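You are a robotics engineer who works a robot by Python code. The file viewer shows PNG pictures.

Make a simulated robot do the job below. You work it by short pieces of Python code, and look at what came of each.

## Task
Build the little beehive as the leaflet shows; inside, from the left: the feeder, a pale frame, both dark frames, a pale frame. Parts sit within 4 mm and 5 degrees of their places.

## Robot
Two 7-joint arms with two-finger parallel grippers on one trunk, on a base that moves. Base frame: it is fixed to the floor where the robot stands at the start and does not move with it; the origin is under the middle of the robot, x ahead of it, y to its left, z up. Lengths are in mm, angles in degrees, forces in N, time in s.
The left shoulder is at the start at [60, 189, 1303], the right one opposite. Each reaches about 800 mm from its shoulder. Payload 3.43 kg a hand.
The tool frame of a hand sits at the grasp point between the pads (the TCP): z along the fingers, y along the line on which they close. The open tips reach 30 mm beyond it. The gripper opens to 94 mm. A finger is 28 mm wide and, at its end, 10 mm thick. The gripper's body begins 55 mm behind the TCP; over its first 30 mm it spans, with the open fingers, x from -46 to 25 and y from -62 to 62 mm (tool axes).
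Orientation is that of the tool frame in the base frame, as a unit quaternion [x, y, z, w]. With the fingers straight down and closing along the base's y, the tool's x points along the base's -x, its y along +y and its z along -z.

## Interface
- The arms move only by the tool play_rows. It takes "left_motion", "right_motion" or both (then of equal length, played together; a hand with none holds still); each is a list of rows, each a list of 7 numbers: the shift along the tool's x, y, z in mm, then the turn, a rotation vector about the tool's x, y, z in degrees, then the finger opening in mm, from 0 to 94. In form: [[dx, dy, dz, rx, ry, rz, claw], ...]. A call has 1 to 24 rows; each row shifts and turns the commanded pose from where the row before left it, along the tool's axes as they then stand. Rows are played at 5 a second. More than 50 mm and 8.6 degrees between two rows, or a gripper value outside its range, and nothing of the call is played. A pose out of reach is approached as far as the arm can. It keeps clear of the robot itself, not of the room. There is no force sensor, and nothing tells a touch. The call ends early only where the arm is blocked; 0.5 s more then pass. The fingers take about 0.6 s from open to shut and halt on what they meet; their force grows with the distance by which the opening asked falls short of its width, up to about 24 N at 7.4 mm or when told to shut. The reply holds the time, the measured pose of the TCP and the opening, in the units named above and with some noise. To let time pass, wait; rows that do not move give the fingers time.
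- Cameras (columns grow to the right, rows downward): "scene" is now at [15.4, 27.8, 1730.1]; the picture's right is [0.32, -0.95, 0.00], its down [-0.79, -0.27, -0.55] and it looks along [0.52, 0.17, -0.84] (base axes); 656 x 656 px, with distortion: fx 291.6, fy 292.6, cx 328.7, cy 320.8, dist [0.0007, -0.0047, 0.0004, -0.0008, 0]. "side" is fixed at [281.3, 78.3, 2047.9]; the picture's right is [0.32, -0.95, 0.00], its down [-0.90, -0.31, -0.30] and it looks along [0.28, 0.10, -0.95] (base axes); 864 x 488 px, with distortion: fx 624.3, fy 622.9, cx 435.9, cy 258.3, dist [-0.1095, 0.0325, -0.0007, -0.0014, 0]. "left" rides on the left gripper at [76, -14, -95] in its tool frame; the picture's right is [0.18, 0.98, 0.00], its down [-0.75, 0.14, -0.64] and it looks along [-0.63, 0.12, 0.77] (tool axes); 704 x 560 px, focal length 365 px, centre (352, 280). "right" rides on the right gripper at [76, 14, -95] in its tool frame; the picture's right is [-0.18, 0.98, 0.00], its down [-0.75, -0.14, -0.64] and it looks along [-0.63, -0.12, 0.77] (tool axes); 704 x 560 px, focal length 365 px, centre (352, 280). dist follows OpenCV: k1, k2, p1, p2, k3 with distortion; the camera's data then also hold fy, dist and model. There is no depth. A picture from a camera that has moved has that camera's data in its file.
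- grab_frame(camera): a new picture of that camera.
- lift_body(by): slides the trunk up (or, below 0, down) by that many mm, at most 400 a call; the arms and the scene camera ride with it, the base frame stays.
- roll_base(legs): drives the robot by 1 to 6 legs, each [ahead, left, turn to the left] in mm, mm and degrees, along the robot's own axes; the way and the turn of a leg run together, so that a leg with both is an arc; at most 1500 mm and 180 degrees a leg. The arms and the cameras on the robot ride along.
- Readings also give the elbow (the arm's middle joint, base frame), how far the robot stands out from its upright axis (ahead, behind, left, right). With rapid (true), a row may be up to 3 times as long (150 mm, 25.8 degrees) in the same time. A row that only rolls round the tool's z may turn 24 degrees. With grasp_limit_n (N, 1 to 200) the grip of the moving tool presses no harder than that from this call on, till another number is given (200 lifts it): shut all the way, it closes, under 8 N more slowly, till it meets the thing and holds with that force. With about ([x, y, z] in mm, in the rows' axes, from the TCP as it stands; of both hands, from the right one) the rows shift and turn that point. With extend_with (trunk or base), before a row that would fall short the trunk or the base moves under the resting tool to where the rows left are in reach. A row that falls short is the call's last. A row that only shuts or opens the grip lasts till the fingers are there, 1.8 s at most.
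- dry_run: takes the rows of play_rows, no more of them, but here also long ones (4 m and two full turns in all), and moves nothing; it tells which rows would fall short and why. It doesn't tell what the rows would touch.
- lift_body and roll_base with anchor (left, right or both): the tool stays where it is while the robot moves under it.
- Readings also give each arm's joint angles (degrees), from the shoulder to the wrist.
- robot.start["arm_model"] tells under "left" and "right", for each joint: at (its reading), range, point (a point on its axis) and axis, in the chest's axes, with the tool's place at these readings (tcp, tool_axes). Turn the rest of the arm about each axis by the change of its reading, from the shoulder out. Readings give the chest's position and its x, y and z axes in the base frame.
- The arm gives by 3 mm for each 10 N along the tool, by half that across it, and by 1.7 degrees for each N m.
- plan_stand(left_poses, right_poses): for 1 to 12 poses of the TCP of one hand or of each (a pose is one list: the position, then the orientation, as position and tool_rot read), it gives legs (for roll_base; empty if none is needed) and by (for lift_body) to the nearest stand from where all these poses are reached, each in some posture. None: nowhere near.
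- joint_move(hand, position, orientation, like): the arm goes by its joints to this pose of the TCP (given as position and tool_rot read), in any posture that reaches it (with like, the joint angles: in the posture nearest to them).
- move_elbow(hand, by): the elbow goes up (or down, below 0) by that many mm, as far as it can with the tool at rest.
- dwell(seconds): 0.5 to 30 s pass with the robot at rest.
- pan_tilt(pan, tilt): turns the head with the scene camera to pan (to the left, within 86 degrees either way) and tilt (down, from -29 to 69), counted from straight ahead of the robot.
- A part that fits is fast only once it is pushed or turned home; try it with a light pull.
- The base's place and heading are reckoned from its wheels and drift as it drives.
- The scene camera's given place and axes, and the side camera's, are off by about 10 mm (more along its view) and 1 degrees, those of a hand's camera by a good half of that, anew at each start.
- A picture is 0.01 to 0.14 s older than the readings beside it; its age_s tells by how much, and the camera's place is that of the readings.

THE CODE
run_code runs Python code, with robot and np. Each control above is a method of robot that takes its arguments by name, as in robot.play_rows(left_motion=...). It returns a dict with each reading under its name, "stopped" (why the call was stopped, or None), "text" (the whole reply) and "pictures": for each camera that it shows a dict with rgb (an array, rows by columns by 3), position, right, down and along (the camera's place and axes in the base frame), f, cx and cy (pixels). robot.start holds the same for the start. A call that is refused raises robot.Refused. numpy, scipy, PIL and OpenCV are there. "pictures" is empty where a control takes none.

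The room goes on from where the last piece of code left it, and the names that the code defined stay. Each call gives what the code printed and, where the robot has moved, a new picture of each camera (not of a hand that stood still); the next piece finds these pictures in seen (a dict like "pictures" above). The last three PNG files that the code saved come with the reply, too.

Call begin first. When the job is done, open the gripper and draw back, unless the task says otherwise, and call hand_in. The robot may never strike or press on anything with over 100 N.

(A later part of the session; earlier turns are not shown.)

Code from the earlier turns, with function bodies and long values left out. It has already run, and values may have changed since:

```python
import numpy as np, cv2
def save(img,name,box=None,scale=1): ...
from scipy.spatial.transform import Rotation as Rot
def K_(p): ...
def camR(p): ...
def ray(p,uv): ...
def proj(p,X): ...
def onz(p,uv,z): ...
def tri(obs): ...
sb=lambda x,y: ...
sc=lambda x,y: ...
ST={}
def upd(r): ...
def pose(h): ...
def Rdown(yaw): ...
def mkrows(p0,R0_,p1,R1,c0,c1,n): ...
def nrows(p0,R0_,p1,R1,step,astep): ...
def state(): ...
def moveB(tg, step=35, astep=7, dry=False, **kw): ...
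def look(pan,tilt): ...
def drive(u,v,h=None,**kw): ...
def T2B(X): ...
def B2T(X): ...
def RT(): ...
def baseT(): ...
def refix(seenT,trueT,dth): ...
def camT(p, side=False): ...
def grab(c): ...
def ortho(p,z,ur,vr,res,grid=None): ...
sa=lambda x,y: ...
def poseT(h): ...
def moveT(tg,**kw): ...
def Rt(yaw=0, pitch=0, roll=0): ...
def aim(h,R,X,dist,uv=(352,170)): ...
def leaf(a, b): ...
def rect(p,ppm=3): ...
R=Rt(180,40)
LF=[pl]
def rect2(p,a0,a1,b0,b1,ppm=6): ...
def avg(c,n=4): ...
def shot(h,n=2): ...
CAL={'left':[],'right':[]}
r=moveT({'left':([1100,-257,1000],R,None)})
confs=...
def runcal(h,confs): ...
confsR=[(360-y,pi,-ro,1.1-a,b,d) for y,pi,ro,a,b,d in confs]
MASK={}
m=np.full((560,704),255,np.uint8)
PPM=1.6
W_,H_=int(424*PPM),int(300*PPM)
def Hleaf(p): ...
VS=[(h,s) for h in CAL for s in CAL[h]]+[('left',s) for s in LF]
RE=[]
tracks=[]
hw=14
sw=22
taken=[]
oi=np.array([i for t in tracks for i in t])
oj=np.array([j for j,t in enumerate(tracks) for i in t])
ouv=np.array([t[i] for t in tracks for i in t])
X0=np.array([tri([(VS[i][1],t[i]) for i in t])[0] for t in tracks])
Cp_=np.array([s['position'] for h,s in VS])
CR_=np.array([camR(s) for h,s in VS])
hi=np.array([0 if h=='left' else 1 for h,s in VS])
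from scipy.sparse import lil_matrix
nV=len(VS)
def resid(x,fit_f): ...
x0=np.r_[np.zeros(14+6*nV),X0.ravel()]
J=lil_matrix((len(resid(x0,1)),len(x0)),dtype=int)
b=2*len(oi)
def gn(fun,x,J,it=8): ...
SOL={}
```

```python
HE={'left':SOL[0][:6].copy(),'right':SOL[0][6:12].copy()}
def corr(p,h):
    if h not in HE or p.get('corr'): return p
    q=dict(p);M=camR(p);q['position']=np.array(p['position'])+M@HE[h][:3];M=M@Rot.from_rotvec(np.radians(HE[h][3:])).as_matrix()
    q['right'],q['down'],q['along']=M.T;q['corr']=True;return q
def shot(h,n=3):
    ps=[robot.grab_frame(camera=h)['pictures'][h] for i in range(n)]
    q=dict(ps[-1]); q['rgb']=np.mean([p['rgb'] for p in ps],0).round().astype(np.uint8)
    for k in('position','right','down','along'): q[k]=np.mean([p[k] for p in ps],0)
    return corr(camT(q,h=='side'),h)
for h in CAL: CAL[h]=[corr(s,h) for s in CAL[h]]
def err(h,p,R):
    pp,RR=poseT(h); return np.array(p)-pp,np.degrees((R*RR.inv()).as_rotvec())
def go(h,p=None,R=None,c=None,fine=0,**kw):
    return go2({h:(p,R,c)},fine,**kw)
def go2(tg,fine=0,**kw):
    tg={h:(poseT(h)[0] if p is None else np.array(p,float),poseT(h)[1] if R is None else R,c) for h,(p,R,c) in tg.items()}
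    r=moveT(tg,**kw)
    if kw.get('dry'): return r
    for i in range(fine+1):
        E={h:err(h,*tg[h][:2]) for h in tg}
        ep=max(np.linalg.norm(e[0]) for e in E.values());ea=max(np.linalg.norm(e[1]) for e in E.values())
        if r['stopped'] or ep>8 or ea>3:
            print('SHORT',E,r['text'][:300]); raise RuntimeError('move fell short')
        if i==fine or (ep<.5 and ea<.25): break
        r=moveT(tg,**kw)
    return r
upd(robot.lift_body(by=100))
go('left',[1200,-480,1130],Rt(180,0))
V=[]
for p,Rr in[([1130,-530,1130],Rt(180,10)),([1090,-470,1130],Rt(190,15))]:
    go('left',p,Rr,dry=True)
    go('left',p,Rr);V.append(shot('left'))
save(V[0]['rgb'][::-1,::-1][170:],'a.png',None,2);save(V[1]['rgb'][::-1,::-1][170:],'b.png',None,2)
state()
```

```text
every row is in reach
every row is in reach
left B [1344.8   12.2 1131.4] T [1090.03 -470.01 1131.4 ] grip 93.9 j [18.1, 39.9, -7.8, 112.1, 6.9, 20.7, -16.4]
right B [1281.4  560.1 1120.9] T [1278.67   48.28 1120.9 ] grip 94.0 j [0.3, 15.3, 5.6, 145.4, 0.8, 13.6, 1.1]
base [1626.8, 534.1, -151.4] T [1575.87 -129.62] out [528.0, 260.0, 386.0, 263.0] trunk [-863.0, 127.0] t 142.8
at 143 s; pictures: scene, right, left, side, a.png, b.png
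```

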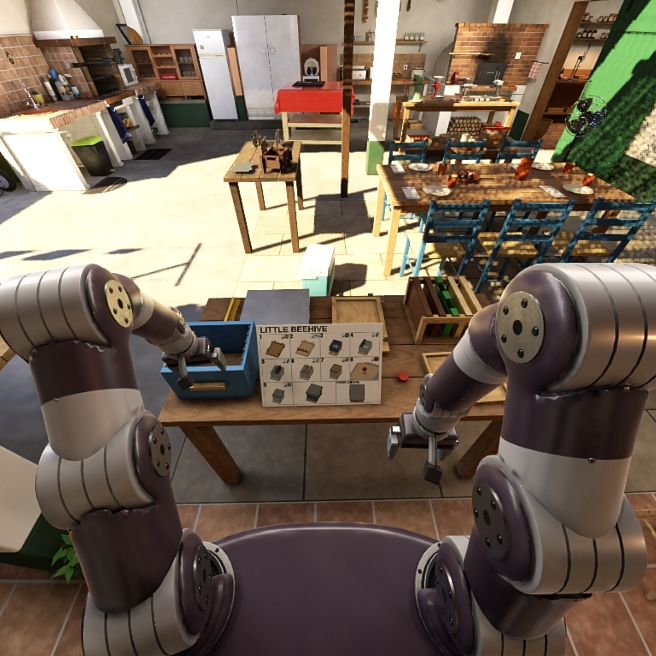

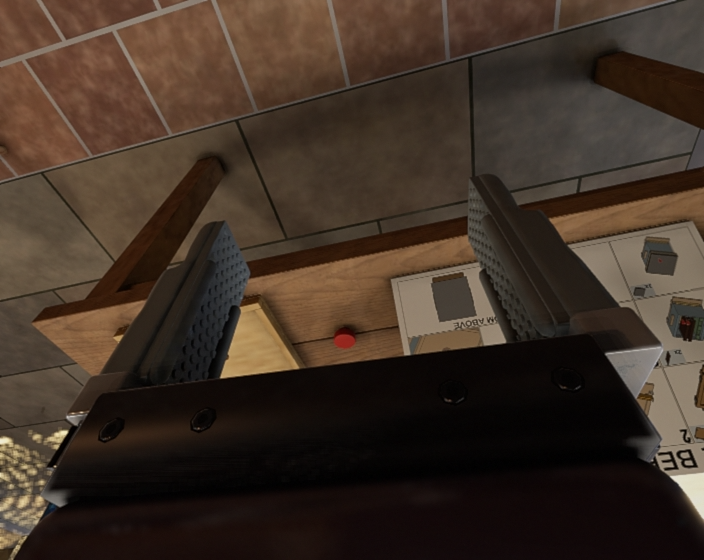

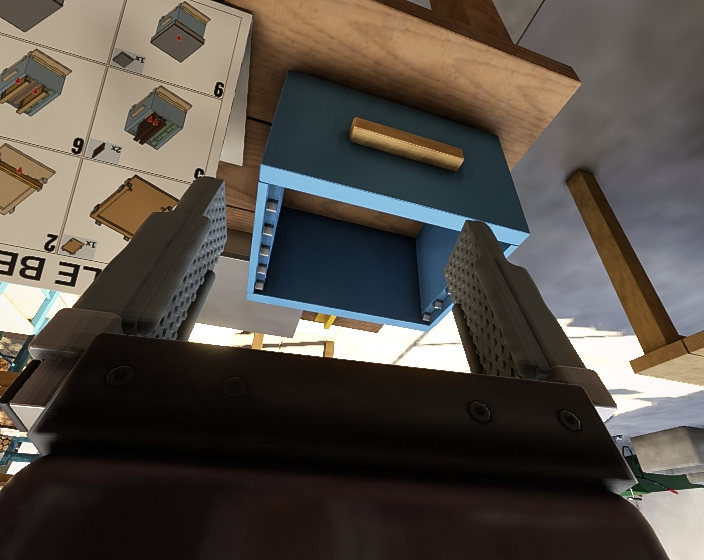

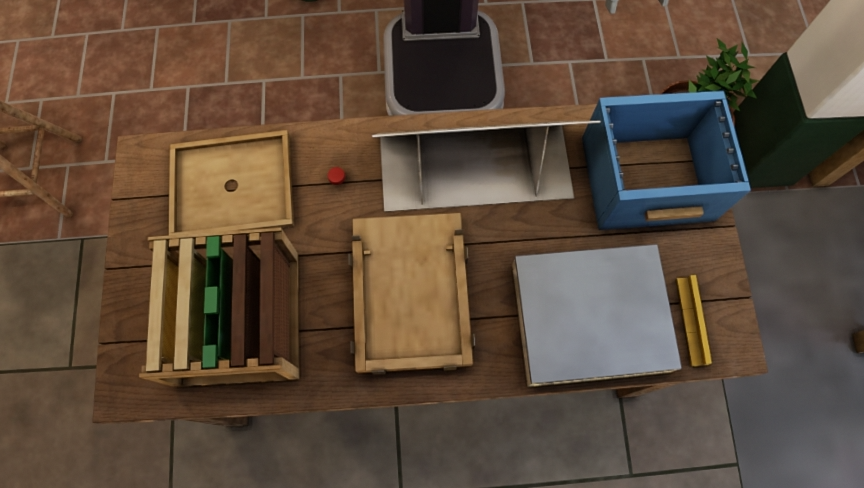

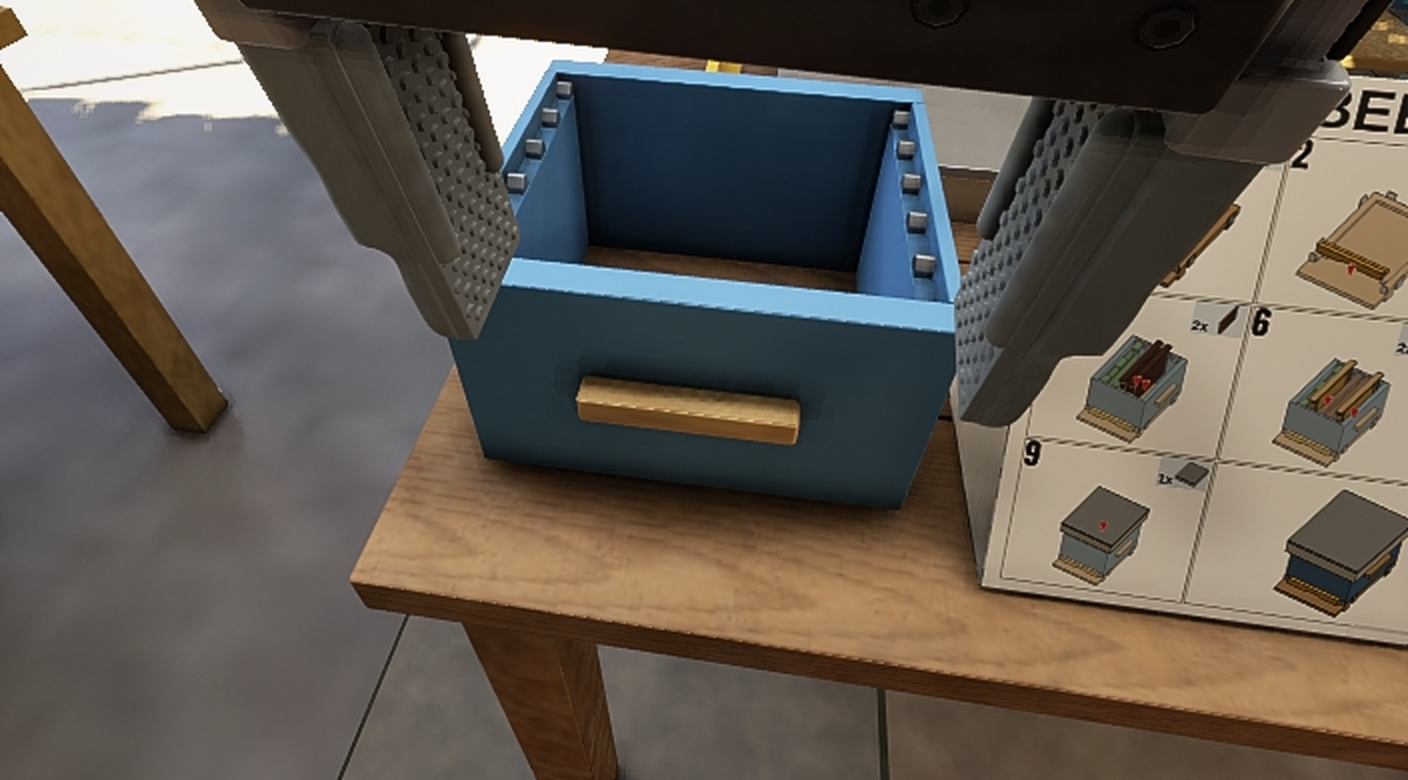

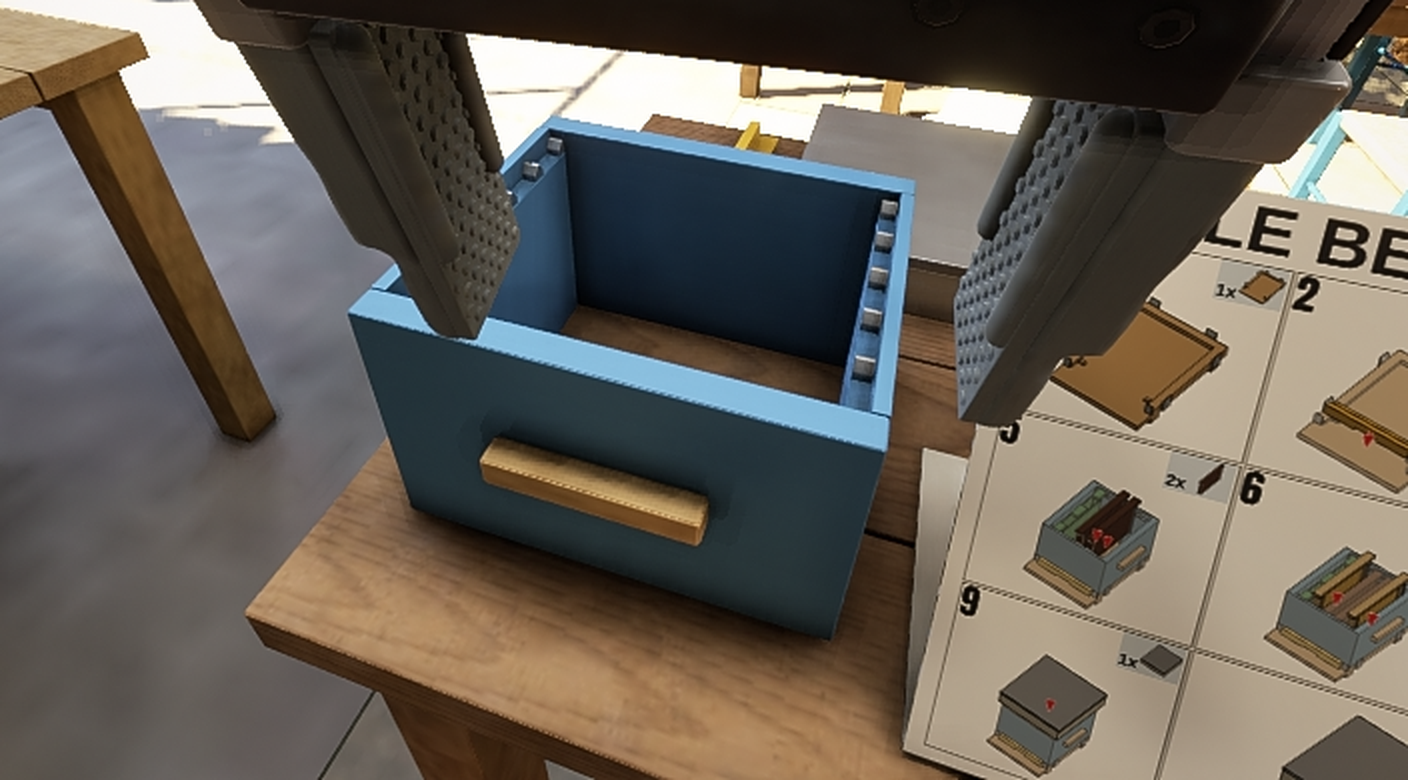

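```python
fl=lambda x,y:(703-(x/2-.25),559-(170+y/2-.25))
pts={'tab corner':((350,578),(246,611)),'bot -v':((486,458),(413,506)),'bot +v':((899,510),(831,639)),'top back -v':((553,61),(551,116)),'top back +v':((920,89),(914,181)),'top front +v':((953,332),(887,451)),'cleat':((577,400),(481,458)),'cleat2':((797,427),(699,521)),'leaf bl':((981,586),(903,751))}
M3={}
for k,(a,b) in pts.items():
    M3[k],e=tri([(V[0],fl(*a)),(V[1],fl(*b))]);print(k,M3[k],e)
print(onz(V[1],fl(348,312),M3['top front +v'][2]))
Sd=shot('side')
save(Sd['rgb'],'a.png',(340,0,560,150),6)
for z in(200,250,300): print(z,[onz(Sd,uv,z)[:2] for uv in[(385,60),(503,55),(405,38),(478,35),(445,112)]])
print(baseT())
```

```text
tab corner [1076.12 -739.33  773.98] [0.1, 0.1]
bot -v [ 989.8  -691.86  778.22] [0.5, 0.5]
bot +v [ 971.02 -423.06  773.78] [0.4, 0.4]
top back -v [ 760.24 -707.03  945.09] [0.3, 0.3]
top back +v [ 747.   -438.2   948.37] [0.5, 0.5]
top front +v [ 943.24 -421.09  912.76] [1.2, 1.2]
cleat [1001.66 -616.94  879.88] [0.5, 0.5]
cleat2 [ 995.31 -498.26  881.45] [1.1, 1.1]
leaf bl [1014.1  -378.57  781.52] [0.3, 0.3]
[ 963.95 -725.55  912.76]
200 [array([1609.88,   52.64]), array([1603.87, -361.23]), array([1698.07,  -21.76]), array([1694.1 , -281.39]), array([1387.08, -141.15])]
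250 [array([1574.16,   50.23]), array([1568.32, -352.44]), array([1659.96,  -22.15]), array([1656.1 , -274.76]), array([1357.39, -138.31])]
300 [array([1538.44,   47.82]), array([1532.76, -343.65]), array([1621.86,  -22.55]), array([1618.11, -268.12]), array([1327.7 , -135.47])]
[1575.87 -129.62 -178.  ]
at 143 s; pictures: a.png
```

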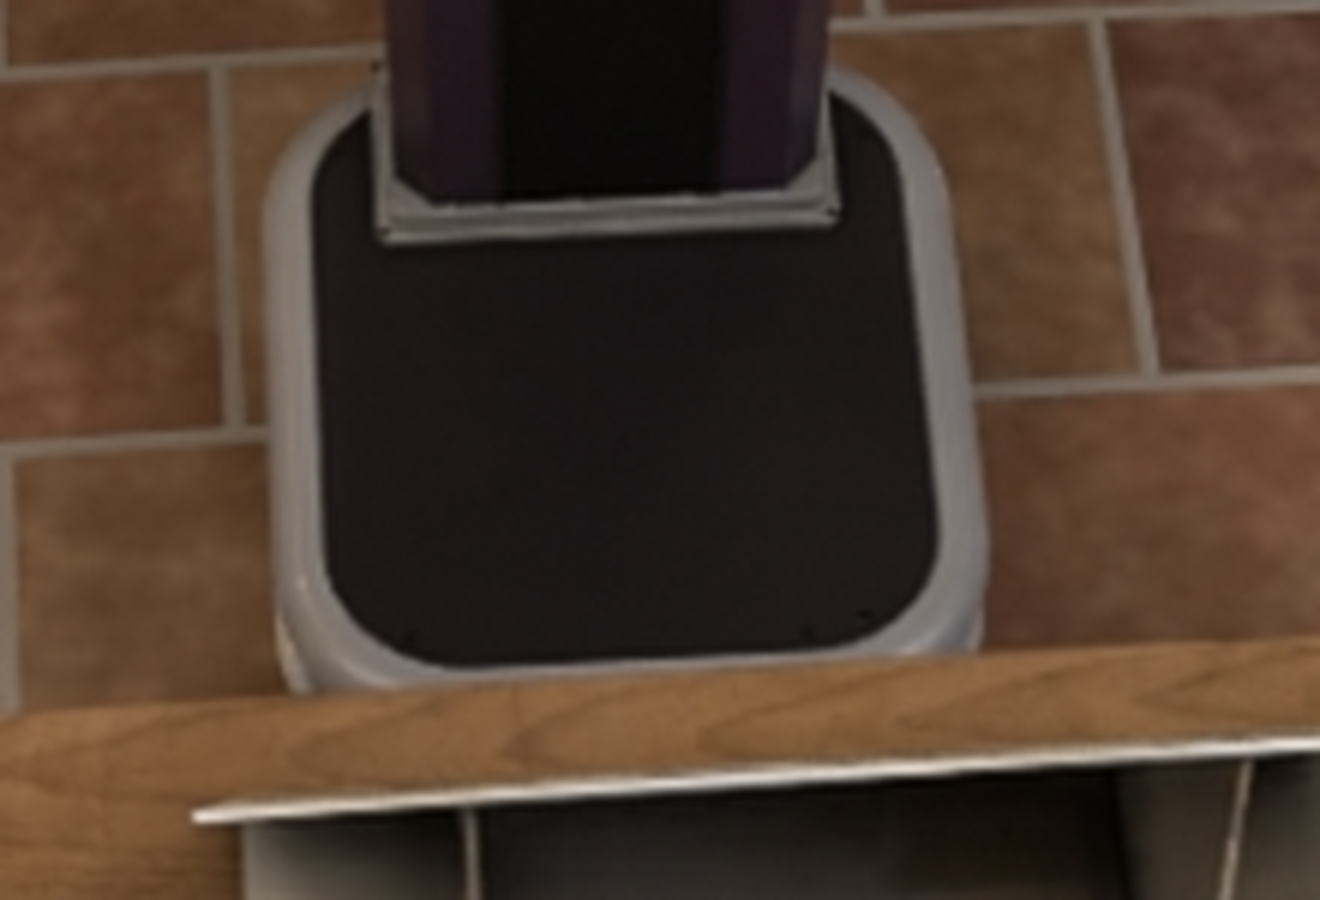

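```python
def tuck(z=1140):
    b=baseT();Rb=Rot.from_euler('z',b[2],degrees=True)
    go2({'left':(np.array([b[0],b[1],z])+Rb.apply([295,180,0]),Rt(b[2]),None),'right':(np.array([b[0],b[1],z])+Rb.apply([295,-180,0]),Rt(b[2]),None)})
tuck()
def floorlines(lines=(-305,165,635,1100,1400,1700,2000)):
    # heading error and u offset from the long tile joints
    b=baseT();out=[]
    for h in('left','right'):
        s=shot(h,1);g=cv2.cvtColor(s['rgb'],cv2.COLOR_RGB2GRAY)
        seg=cv2.createLineSegmentDetector().detect(g)[0].reshape(-1,4)
        for x0,y0,x1,y1 in seg:
            if np.hypot(x1-x0,y1-y0)<50 or MASK[h][int(np.clip((y0+y1)/2,0,559)),int(np.clip((x0+x1)/2,0,703))]==0: continue
            if ray(s,(x0,y0))[1][2]>-.4 or ray(s,(x1,y1))[1][2]>-.4: continue
            A,B=onz(s,(x0,y0),0),onz(s,(x1,y1),0);d=B-A;an=(np.degrees(np.arctan2(d[1],d[0]))+45)%90-45
            if abs(an)<8: out.append((an,np.hypot(x1-x0,y1-y0),abs(d[1])>abs(d[0]),*((A+B)/2)[:2]))
    o=np.array(out);i=np.argsort(o[:,0]);an=o[i,0][np.searchsorted(np.cumsum(o[i,1]),o[:,1].sum()/2)]
    Rz=Rot.from_euler('z',-an,degrees=True)
    us=[(b[0]+Rz.apply([q[3]-b[0],q[4]-b[1],0])[0]) for q in o if q[2] and abs(q[0]-an)<1.5]
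    du=[min(np.array(lines)-u,key=abs) for u in us];du=[d for d in du if abs(d)<90]
    print('angle',an,'n',len(o),'du',np.round(du)); return an,(np.median(du) if du else 0)
an,du=floorlines()
print(onz(Sd,(118,137),775),onz(Sd,(93,422),775),onz(Sd,(767,373),775))
```

```text
angle 2.847657339028302 n 92 du [-13.  27.  27.  28.  -6.  -4.  -4. -17.  -4. -16. -16.  -6. -20. -20.  -6. -17. -20. -20. -19. -20. -14. -20.  35.  -8. -17.  -8.  -4. -20.  35.  -4. -22.
 -16.  -6.  34. -17.  -4.  -4.  -6. -20. -20.  -6. -21. -20. -21. -21.]
[1039.73  661.9   775.  ] [386.44 659.22 775.  ] [ 392.4  -737.38  775.  ]
at 145 s; pictures: scene, right, left, side
```

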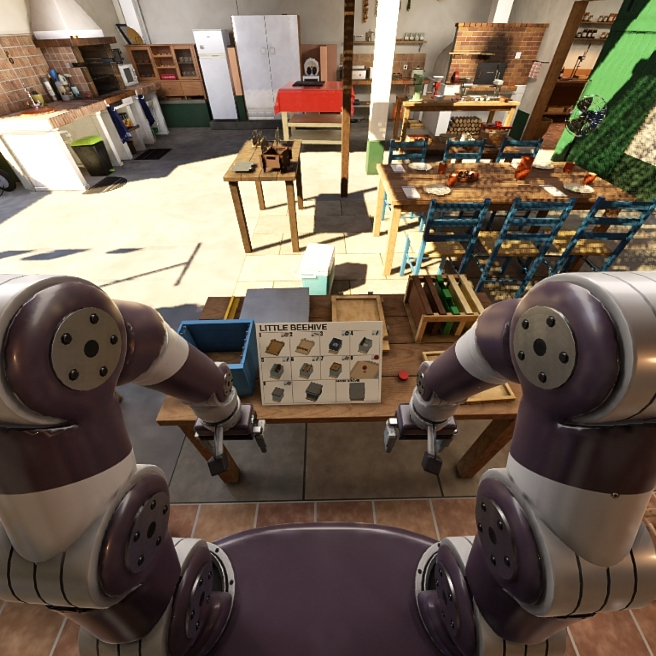

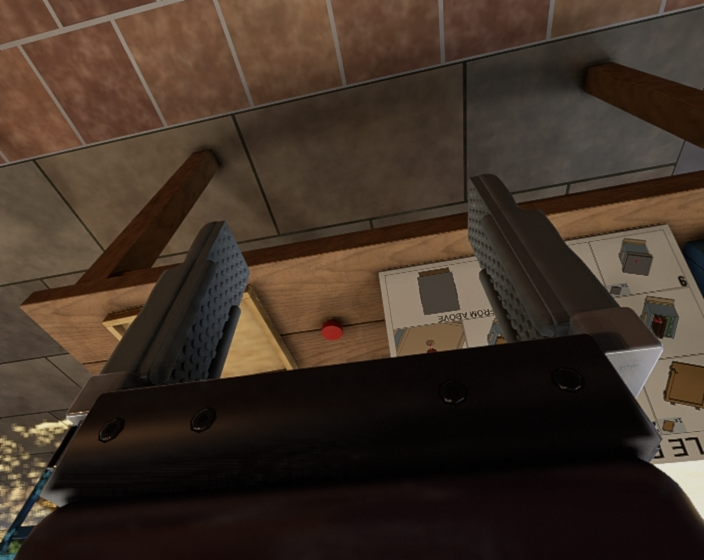

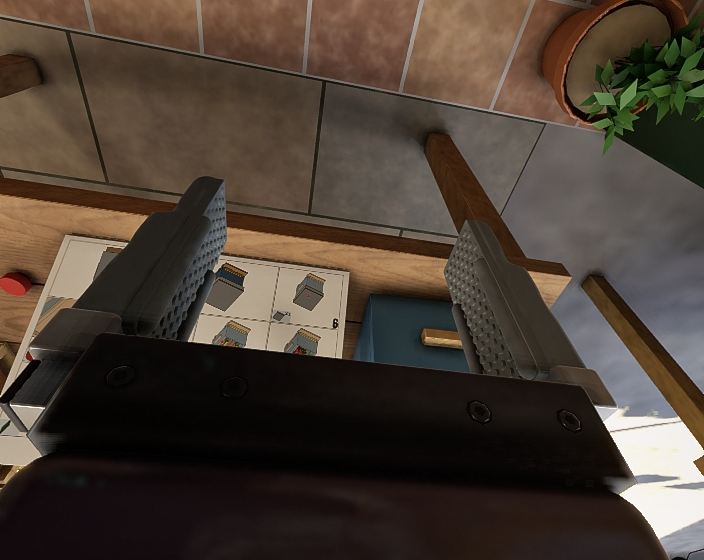

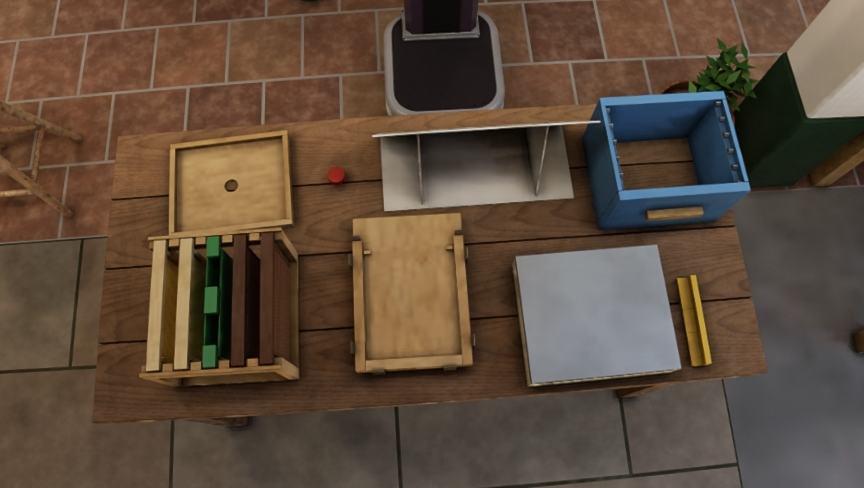

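```python
refix((1076.1,-739.3),(1042,-737),an);print(baseT())
def fixfloor():
    an,du=floorlines();b=baseT();refix(b,(b[0]+du,b[1]),an);print('fixed',baseT())
drive(1600,780,180)
drive(1880,850,180)
fixfloor()
drive(1880,850,180)
drive(1880,2120,180)
fixfloor()
drive(1100,2120,180)
pa=look(0,50)
save(ortho(shot('left',1),0,(-800,1800),(500,3200),3,250),'a.png')
```

```text
[1571.44 -152.91  179.15]
base T [1604.79  760.05  179.95]
base T [1882.97  845.76 -179.65]
angle 0.769464266869889 n 149 du [ -6. -11.  -6. -77.  -9.   1. -11. -77. -11.   1.   3. -11.   1.  -9.   1. -10.   1.   5.   1.   5. -13.   5. -14.   1.   3. -11. -11.   1.   5. -11.  -9.
 -11. -11.  -2. -14.   3.   3.   3. -14. -13.  -6.  -1. -13.  -8. -75.   0. -13. -12.   6.  -1. -12. -12.  -1. -12.   0. -12. -12.  -0. -16.   2. -11.   3.
 -13. -13. -16.  -1. -16.  -0.   1.   2.   1. -17. -13.   3. -17. -16.]
fixed [1873.86  845.76  179.58]
base T [1877.11  850.35  179.78]
base T [1867.69 2118.96 -178.62]
angle 0.744856808034001 n 151 du [  3.  -3.  10.   2.  -2.  -1.   9.  -1.  10.  10.  11.  10.  11.  12.  -5.  -2.  -4.  12.  11.  10.  -5.  11.  11.  -5.  -2.  10.  -2.  -6.  12.  -4.  -5.
  -6.  10.  11.  -5.  -3.  -2.  -2.   3.   3.   3.  -3.  10.  -2.  -6.  -2.  14.  10.  -6.  -2.  10.  11.  10.  10.  11.  -2.  -5.  12.  -1.  12.  12.   9.
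  -6.  11.  -5.  13.  -5.  -3.  -2.  -1.  -6.  -3.  12. -10.  -2.  15.  -1.  -8.]
fixed [1866.53 2118.96 -179.36]
base T [1103.14 2127.29 -179.76]
at 166 s; pictures: scene, right, left, side, a.png
```

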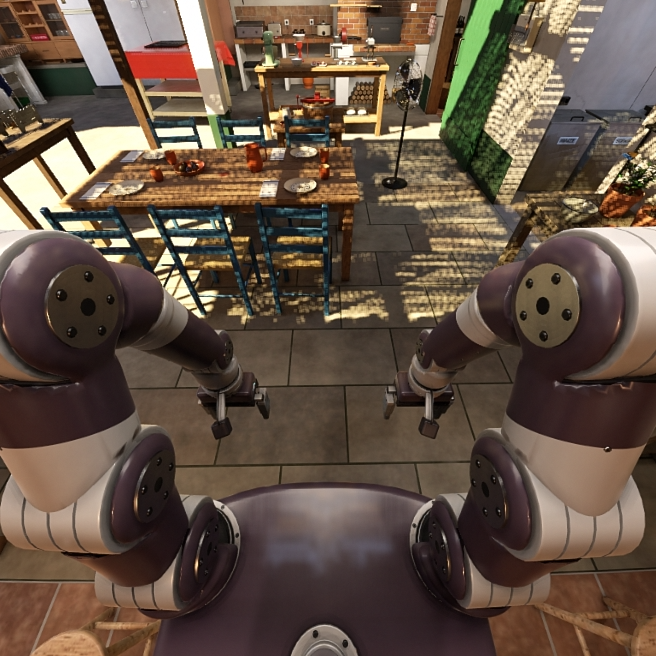

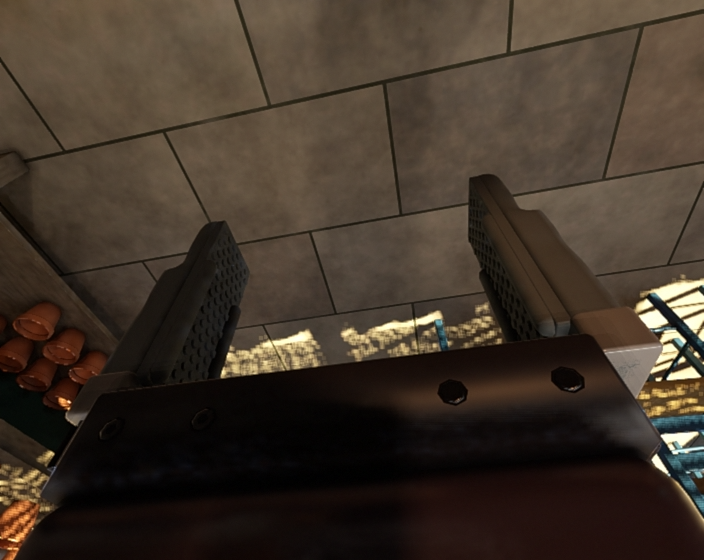

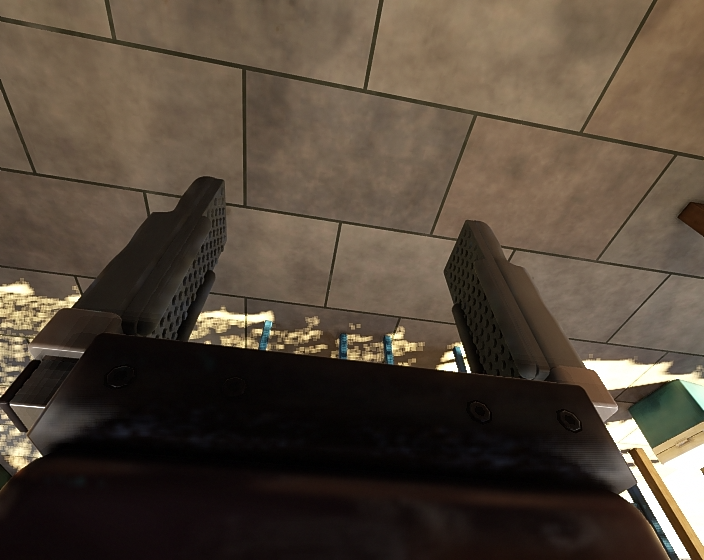

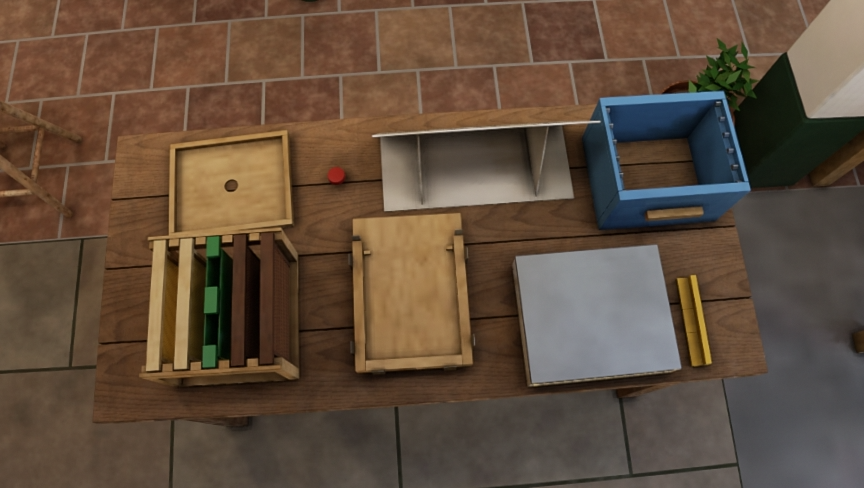

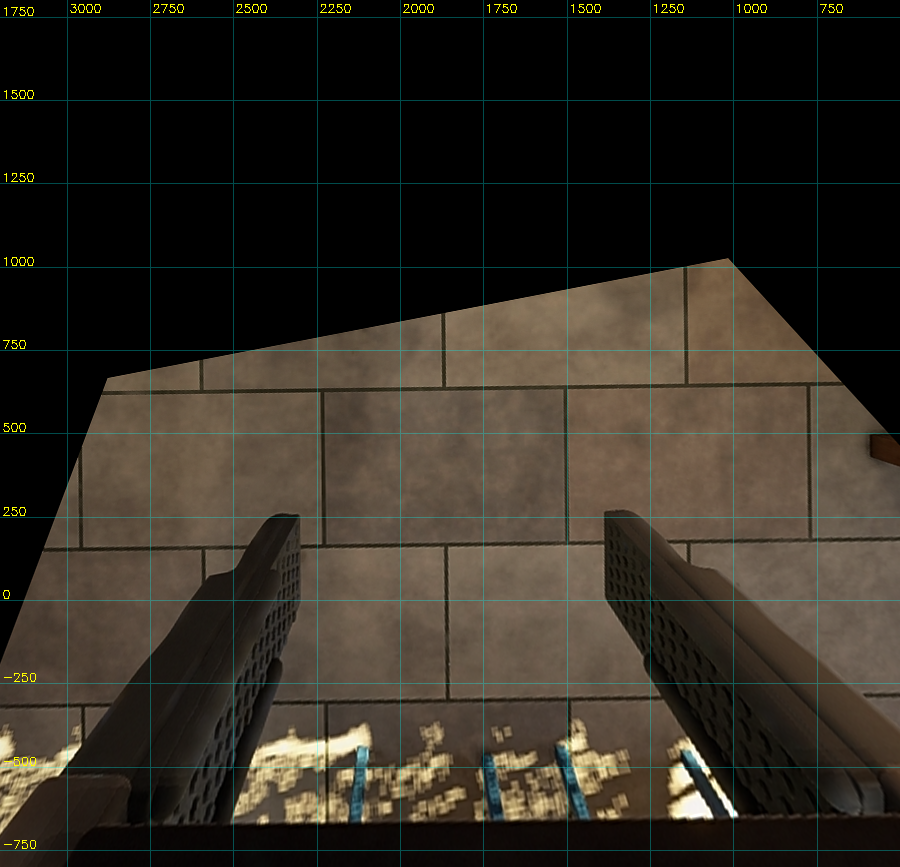

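```python
s=shot('left',1);print('cooler',onz(s,(630,408),0),onz(s,(684,379),0))
drive(400,2100,180)
upd(robot.roll_base(legs=[[0,0,90]]));drive(400,2100,0)
fixfloor()
b=baseT()
pp=np.array([b[0]+380,b[1]+330,1000])
go('left',pp,Rt(0),dry=True)
go('left',pp,Rt(0))
go('left',pp,Rt(-75,10));go('left',pp,Rt(-130,25),dry=True);go('left',pp,Rt(-130,25))
sb1=shot('left',1);state()
```

```text
cooler [-803.36 -131.6     0.  ] [-477.33 -233.45    0.  ]
base T [ 413.01 2096.21 -178.86]
base T [ 398.71 2102.11   -1.96]
angle -2.1475200269802954 n 124 du [-13.  -4.  -7.  -6. -20. -21. -21.  -3. -20. -21.  -3. -15.  -3. -22. -15.  -5.  -3.  -7. -19.  -5.  -5. -21. -19.  -2.  -5. -21.  -3.  -2. -20.  -4.  -4.
 -19. -20. -19. -12.  -3. -19. -14. -18. -19.  -4.  -4. -20.   0. -19.  -3. -19.  -4.  -4. -20. -18. -14. -20.  -0. -20.  -3. -20.   0.  -3. -19. -21.  -2.
  -3. -20.  -4.  -2.  -3. -18. -21. -18. -18.]
fixed [ 384.31 2102.11    0.19]
every row is in reach
every row is in reach
left B [-315.1 2355.4  999.4] T [ 763.69 2430.98  999.4 ] grip 93.9 j [28.8, 51.0, 17.4, 86.4, 11.8, 49.3, -168.9]
right B [-143.3 1868.  1138.5] T [ 679.31 1921.12 1138.5 ] grip 94.0 j [-1.9, 13.8, 1.1, 145.9, 0.1, 19.3, 1.9]
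base [-489.0, 1884.4, 29.0] T [ 384.31 2102.11] out [497.0, 262.0, 456.0, 264.0] trunk [-862.0, 128.0] t 187.0
at 187 s; pictures: scene, right, left, side
```

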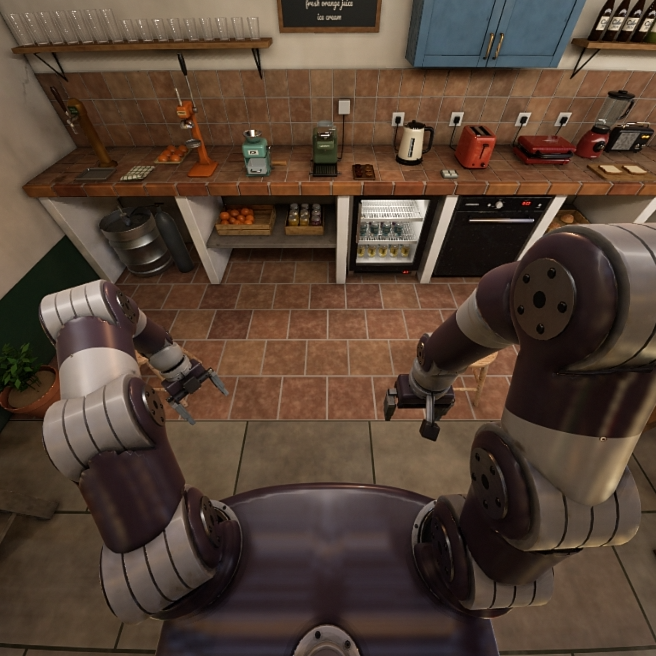

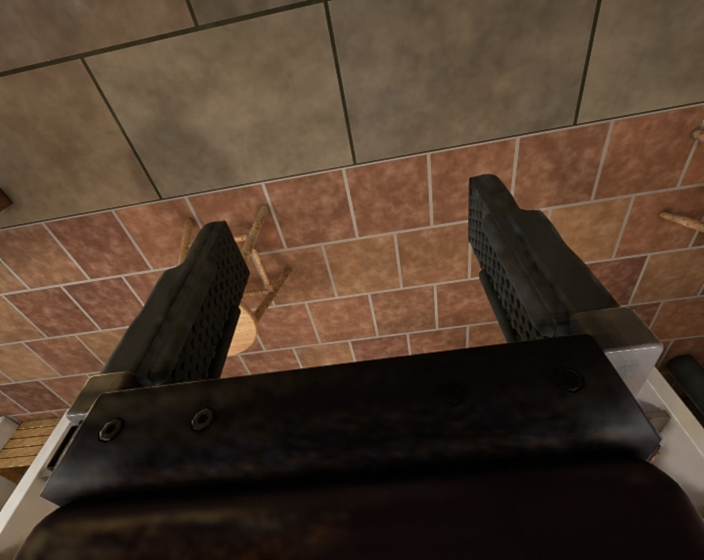

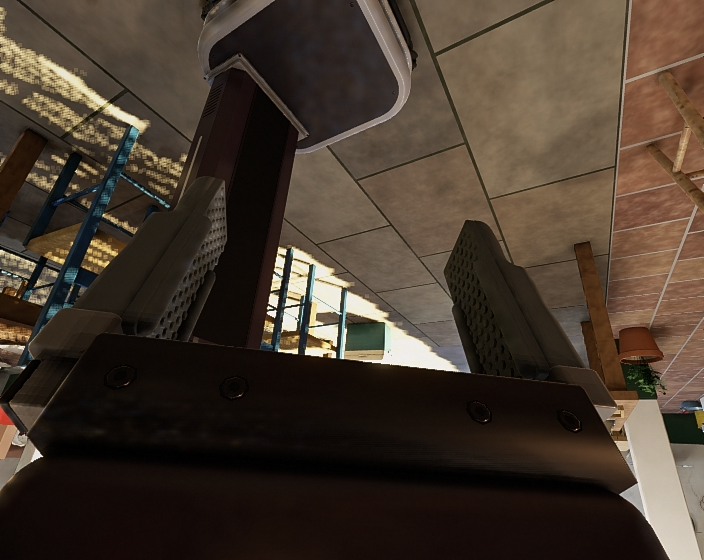

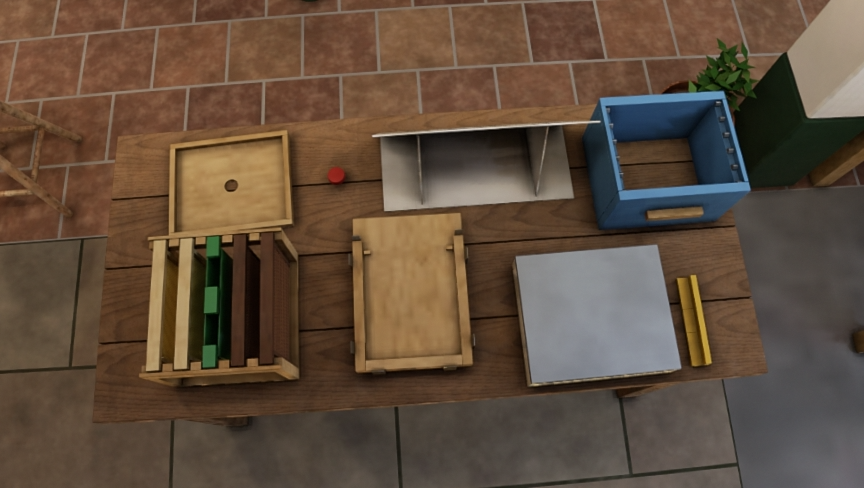

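```python
go('left',pp+[40,0,200],Rt(-128,25),dry=True)
go('left',pp+[40,0,200],Rt(-128,25))
sb2=shot('left',2);state()
im=np.clip((sb2['rgb']/255.)**.6*255,0,255).astype(np.uint8).copy()
b=baseT()
for x in(-80,0,100,150):
    for z in(900,1000,1100,1200):
        q=proj(sb2,[b[0]+x,b[1]+0,z])[0];cv2.circle(im,tuple(int(t) for t in q),2,(0,255,0),-1)
save(im[::-1,::-1][150:],'a.png',None,2)
```

```text
left hand would fall short: row 2, 3, 4, 5, 6 (row 2: joint 6 at its end (1 is at the shoulder); short by 6.0 mm and 0.0 degrees; no clear posture reaches the last pose from here; it does with the base 0.0 mm ahead and 100.0 to the left; it does with the tool turned by [9.0, -11.0, 4.0] degrees about the base axes; with extend_with the robot looks for a place from which the rows are in reach)
SHORT {'left': (array([ 28.06,   0.28, 133.4 ]), array([-0.51,  0.52,  1.26]))} time_s: 188.4
left_position: [-304.5, 2362.2, 1066.6]
left_tool_rot: [0.751, 0.625, -0.161, 0.135]
left_grip_width: 93.9
left_joint angles: [27.8, 46.1, 8.3, 93.3, 11.2, 55.3, -165.6]
left_elbow: [-383.3, 2298.7, 1466.3]
left hand out of reach, approached as far as the arm can: row 3 (row 3: joint 3
Traceback (most recent call last):
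  File "code24", line 3, in <module>
    go('left',pp+[40,0,200],Rt(-128,25))
    ~~^^^^^^^^^^^^^^^^^^^^^^^^^^^^^^^^^^
  File "code19", line 16, in go
    return go2({h:(p,R,c)},fine,**kw)
  File "code19", line 25, in go2
    print('SHORT',E,r['text'][:300]); raise RuntimeError('move fell short')
                                      ^^^^^^^^^^^^^^^^^^^^^^^^^^^^^^^^^^^^^
RuntimeError: move fell short
at 188 s; pictures: scene, left, side
```

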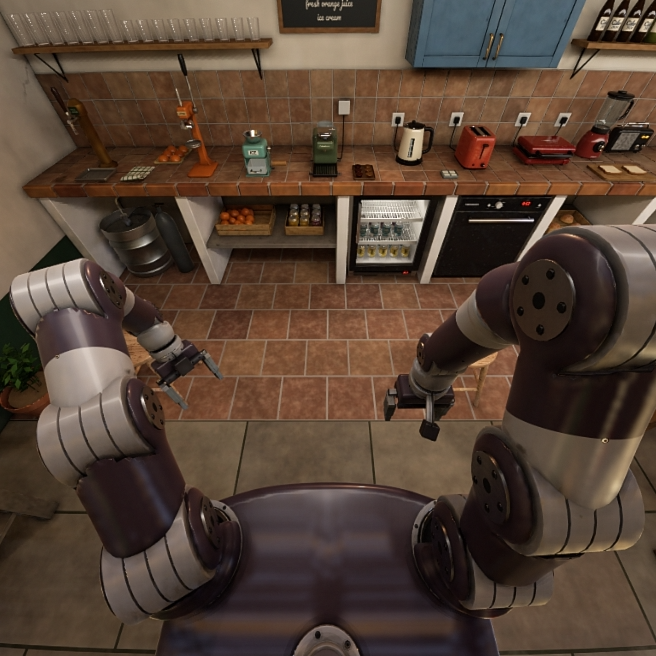

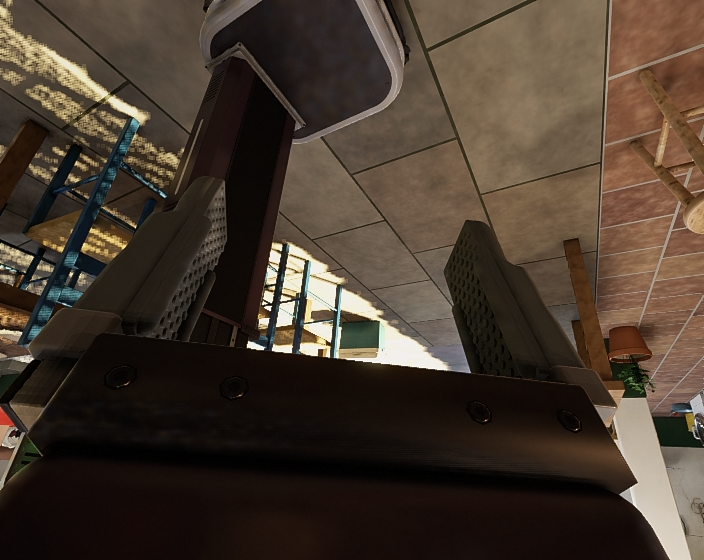

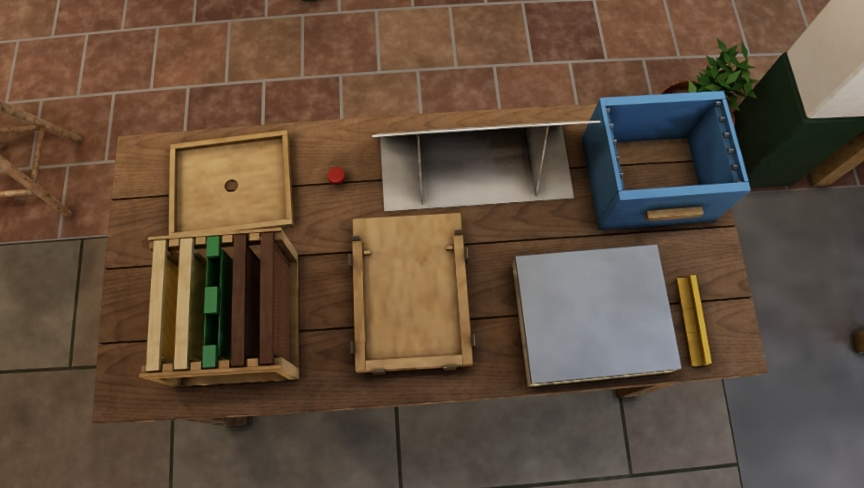

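```python
sb2=shot('left',2)
im=np.clip((sb2['rgb']/255.)**.6*255,0,255).astype(np.uint8).copy()
b=baseT()
for x in(-80,50,170):
    for z in(800,900,1000,1050,1100):
        q=proj(sb2,[b[0]+x,b[1]+0,z])[0];cv2.circle(im,tuple(int(t) for t in q),2,(0,255,0),-1)
save(im[::-1,::-1][120:],'a.png',None,2)
go('left',pp+[0,0,30],Rt(-60,5));go('left',pp+[0,-50,100],Rt(0,0));tuck();state()
print([onz(seen['scene'] if 0 else shot('scene',1),uv,1203)-[b[0],b[1],0] for uv in[(325,483),(240,493),(160,640)]])
```

```text
left B [-319.3 2185.  1140.6] T [ 677.88 2283.7  1140.6 ] grip 93.9 j [-1.5, 6.9, 11.0, 140.1, -0.2, 21.9, 1.6]
right B [-144.9 1869.9 1140.8] T [ 678.82 1923.56 1140.8 ] grip 94.0 j [-2.6, 11.8, 3.3, 144.5, -0.1, 20.2, 2.7]
base [-489.0, 1884.4, 29.0] T [ 384.31 2102.11] out [342.0, 262.0, 264.0, 264.0] trunk [-863.0, 127.0] t 194.8
[array([ 127.78,    4.55, 1203.  ]), array([ 113.14,  136.92, 1203.  ]), array([ -45.34,  203.62, 1203.  ])]
at 195 s; pictures: scene, left, side, a.png
```

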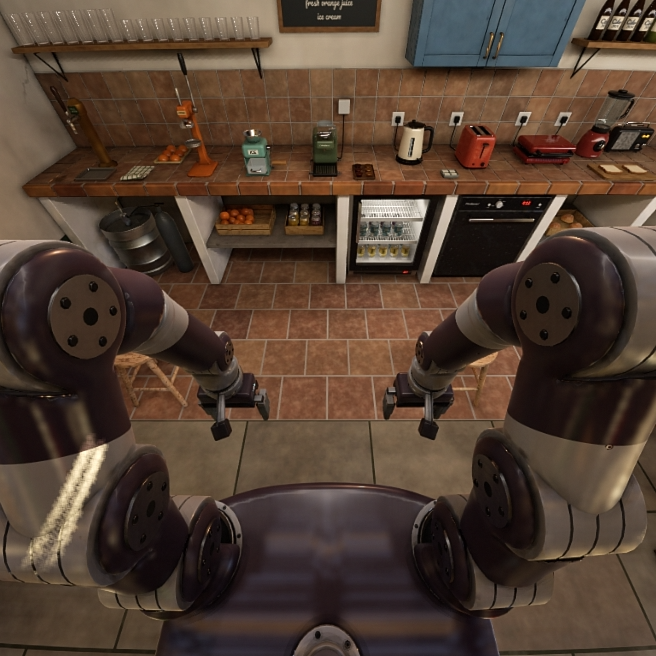

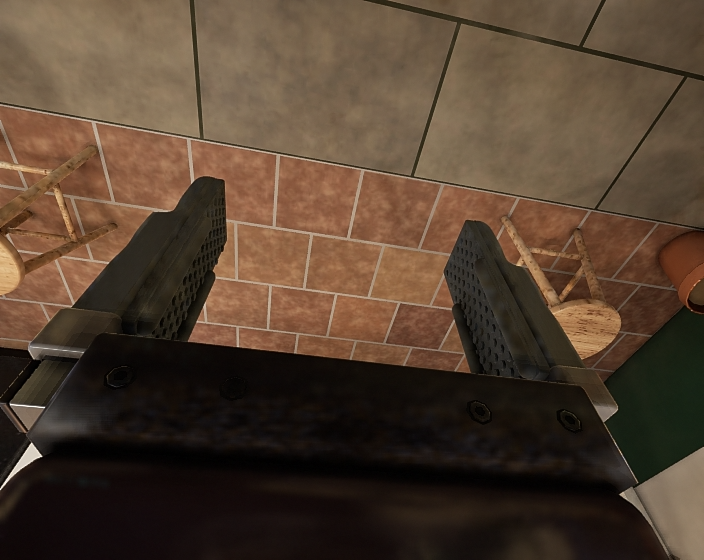

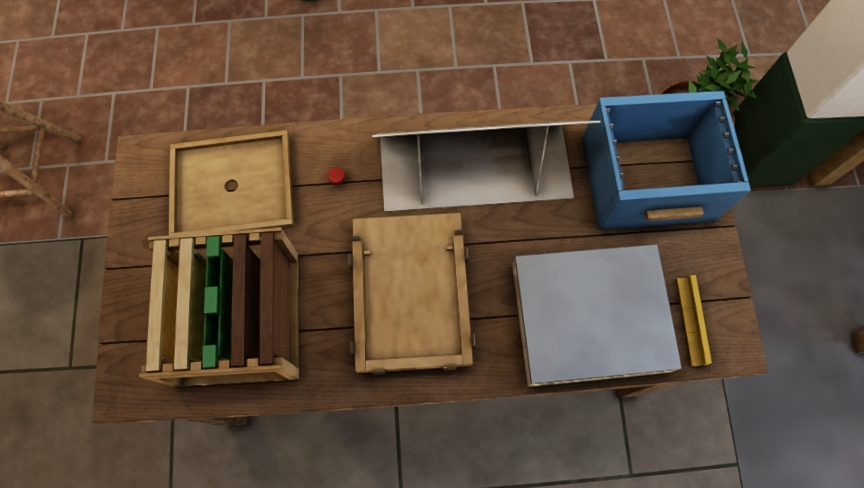

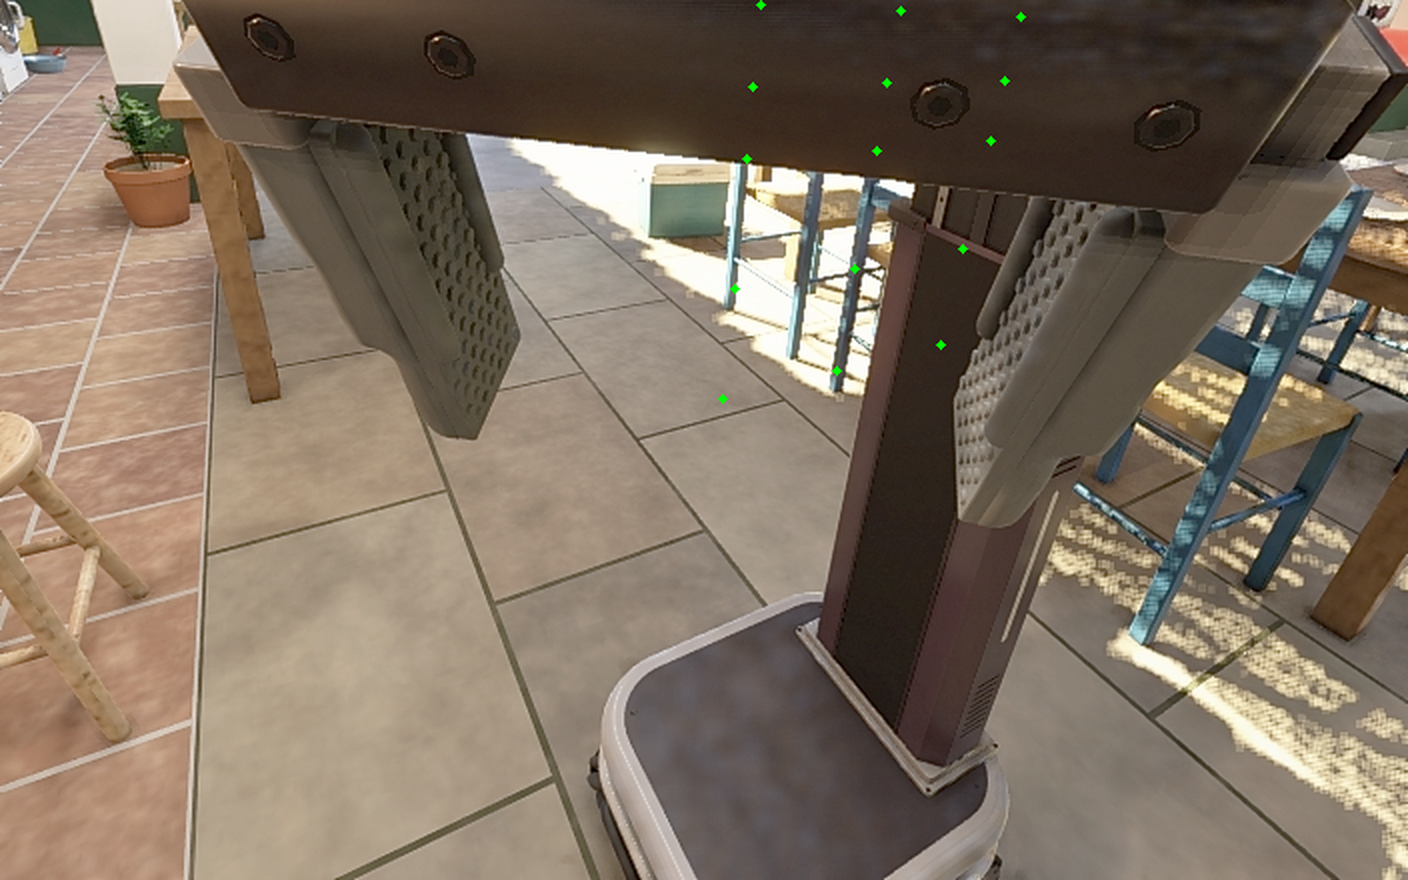

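```python
drive(20,1500,0)
fixfloor()
drive(10,700,0)
fixfloor()
drive(10,-110,0)
fixfloor()
sL=shot('left');sR=shot('right');sC=look(0,55);sC=shot('scene')
save(ortho(sL,775,(300,900),(-800,700),1.2,100),'a.png')
save(ortho(sR,775,(300,900),(-800,700),1.2,100),'b.png')
save(ortho(Sd,775,(300,1100),(-800,700),1.2,100),'c.png')
```

```text
base T [  37.13 1496.91    1.29]
angle 0.3224360155441488 n 85 du [ -7.  -1.  -4.  -0.  -4.   8.  -1.   8.  -3.  -4.   8.   7.   6.  -6.   8.  -6.  -6.  -7.   8.  10.  -0. -10. -10. -10.   9.  10.  22.  44.  -4.   0.  -4.
  -9.  -1.   8.   8.  -4.   8.   9.  11.  -4. -11.  -8.   6.  -1.   9.   9.  10.]
fixed [  36.67 1496.91    0.96]
base T [ 13.97 707.35   1.26]
angle 0.6149257608474556 n 83 du [ 16. -12.  -5.  -7.  -2.  -3.   4.   3.  16.  -7.   2.   5. -12.  -7.   5.   5. -10. -14.   5. -19.   6.   8.  55.  26.  -1.  -4.   3.  -2.  12.  10. -28.
 -26.  -7.  -7.  -8.   0.  -1.  12.  25.  25.]
fixed [ 13.58 707.35   0.65]
base T [  15.8  -104.69    0.35]
angle 0.6526914635125252 n 72 du [-69. -38.  16.   2. -10.  14.   1. -12.  14.  14. -11.  14. -21. -79.  -7. -11.  11.  10.  -4. -17.  12. -24.]
fixed [   9.97 -104.69   -0.3 ]
at 210 s; pictures: scene, right, left, side, a.png, b.png, c.png
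```

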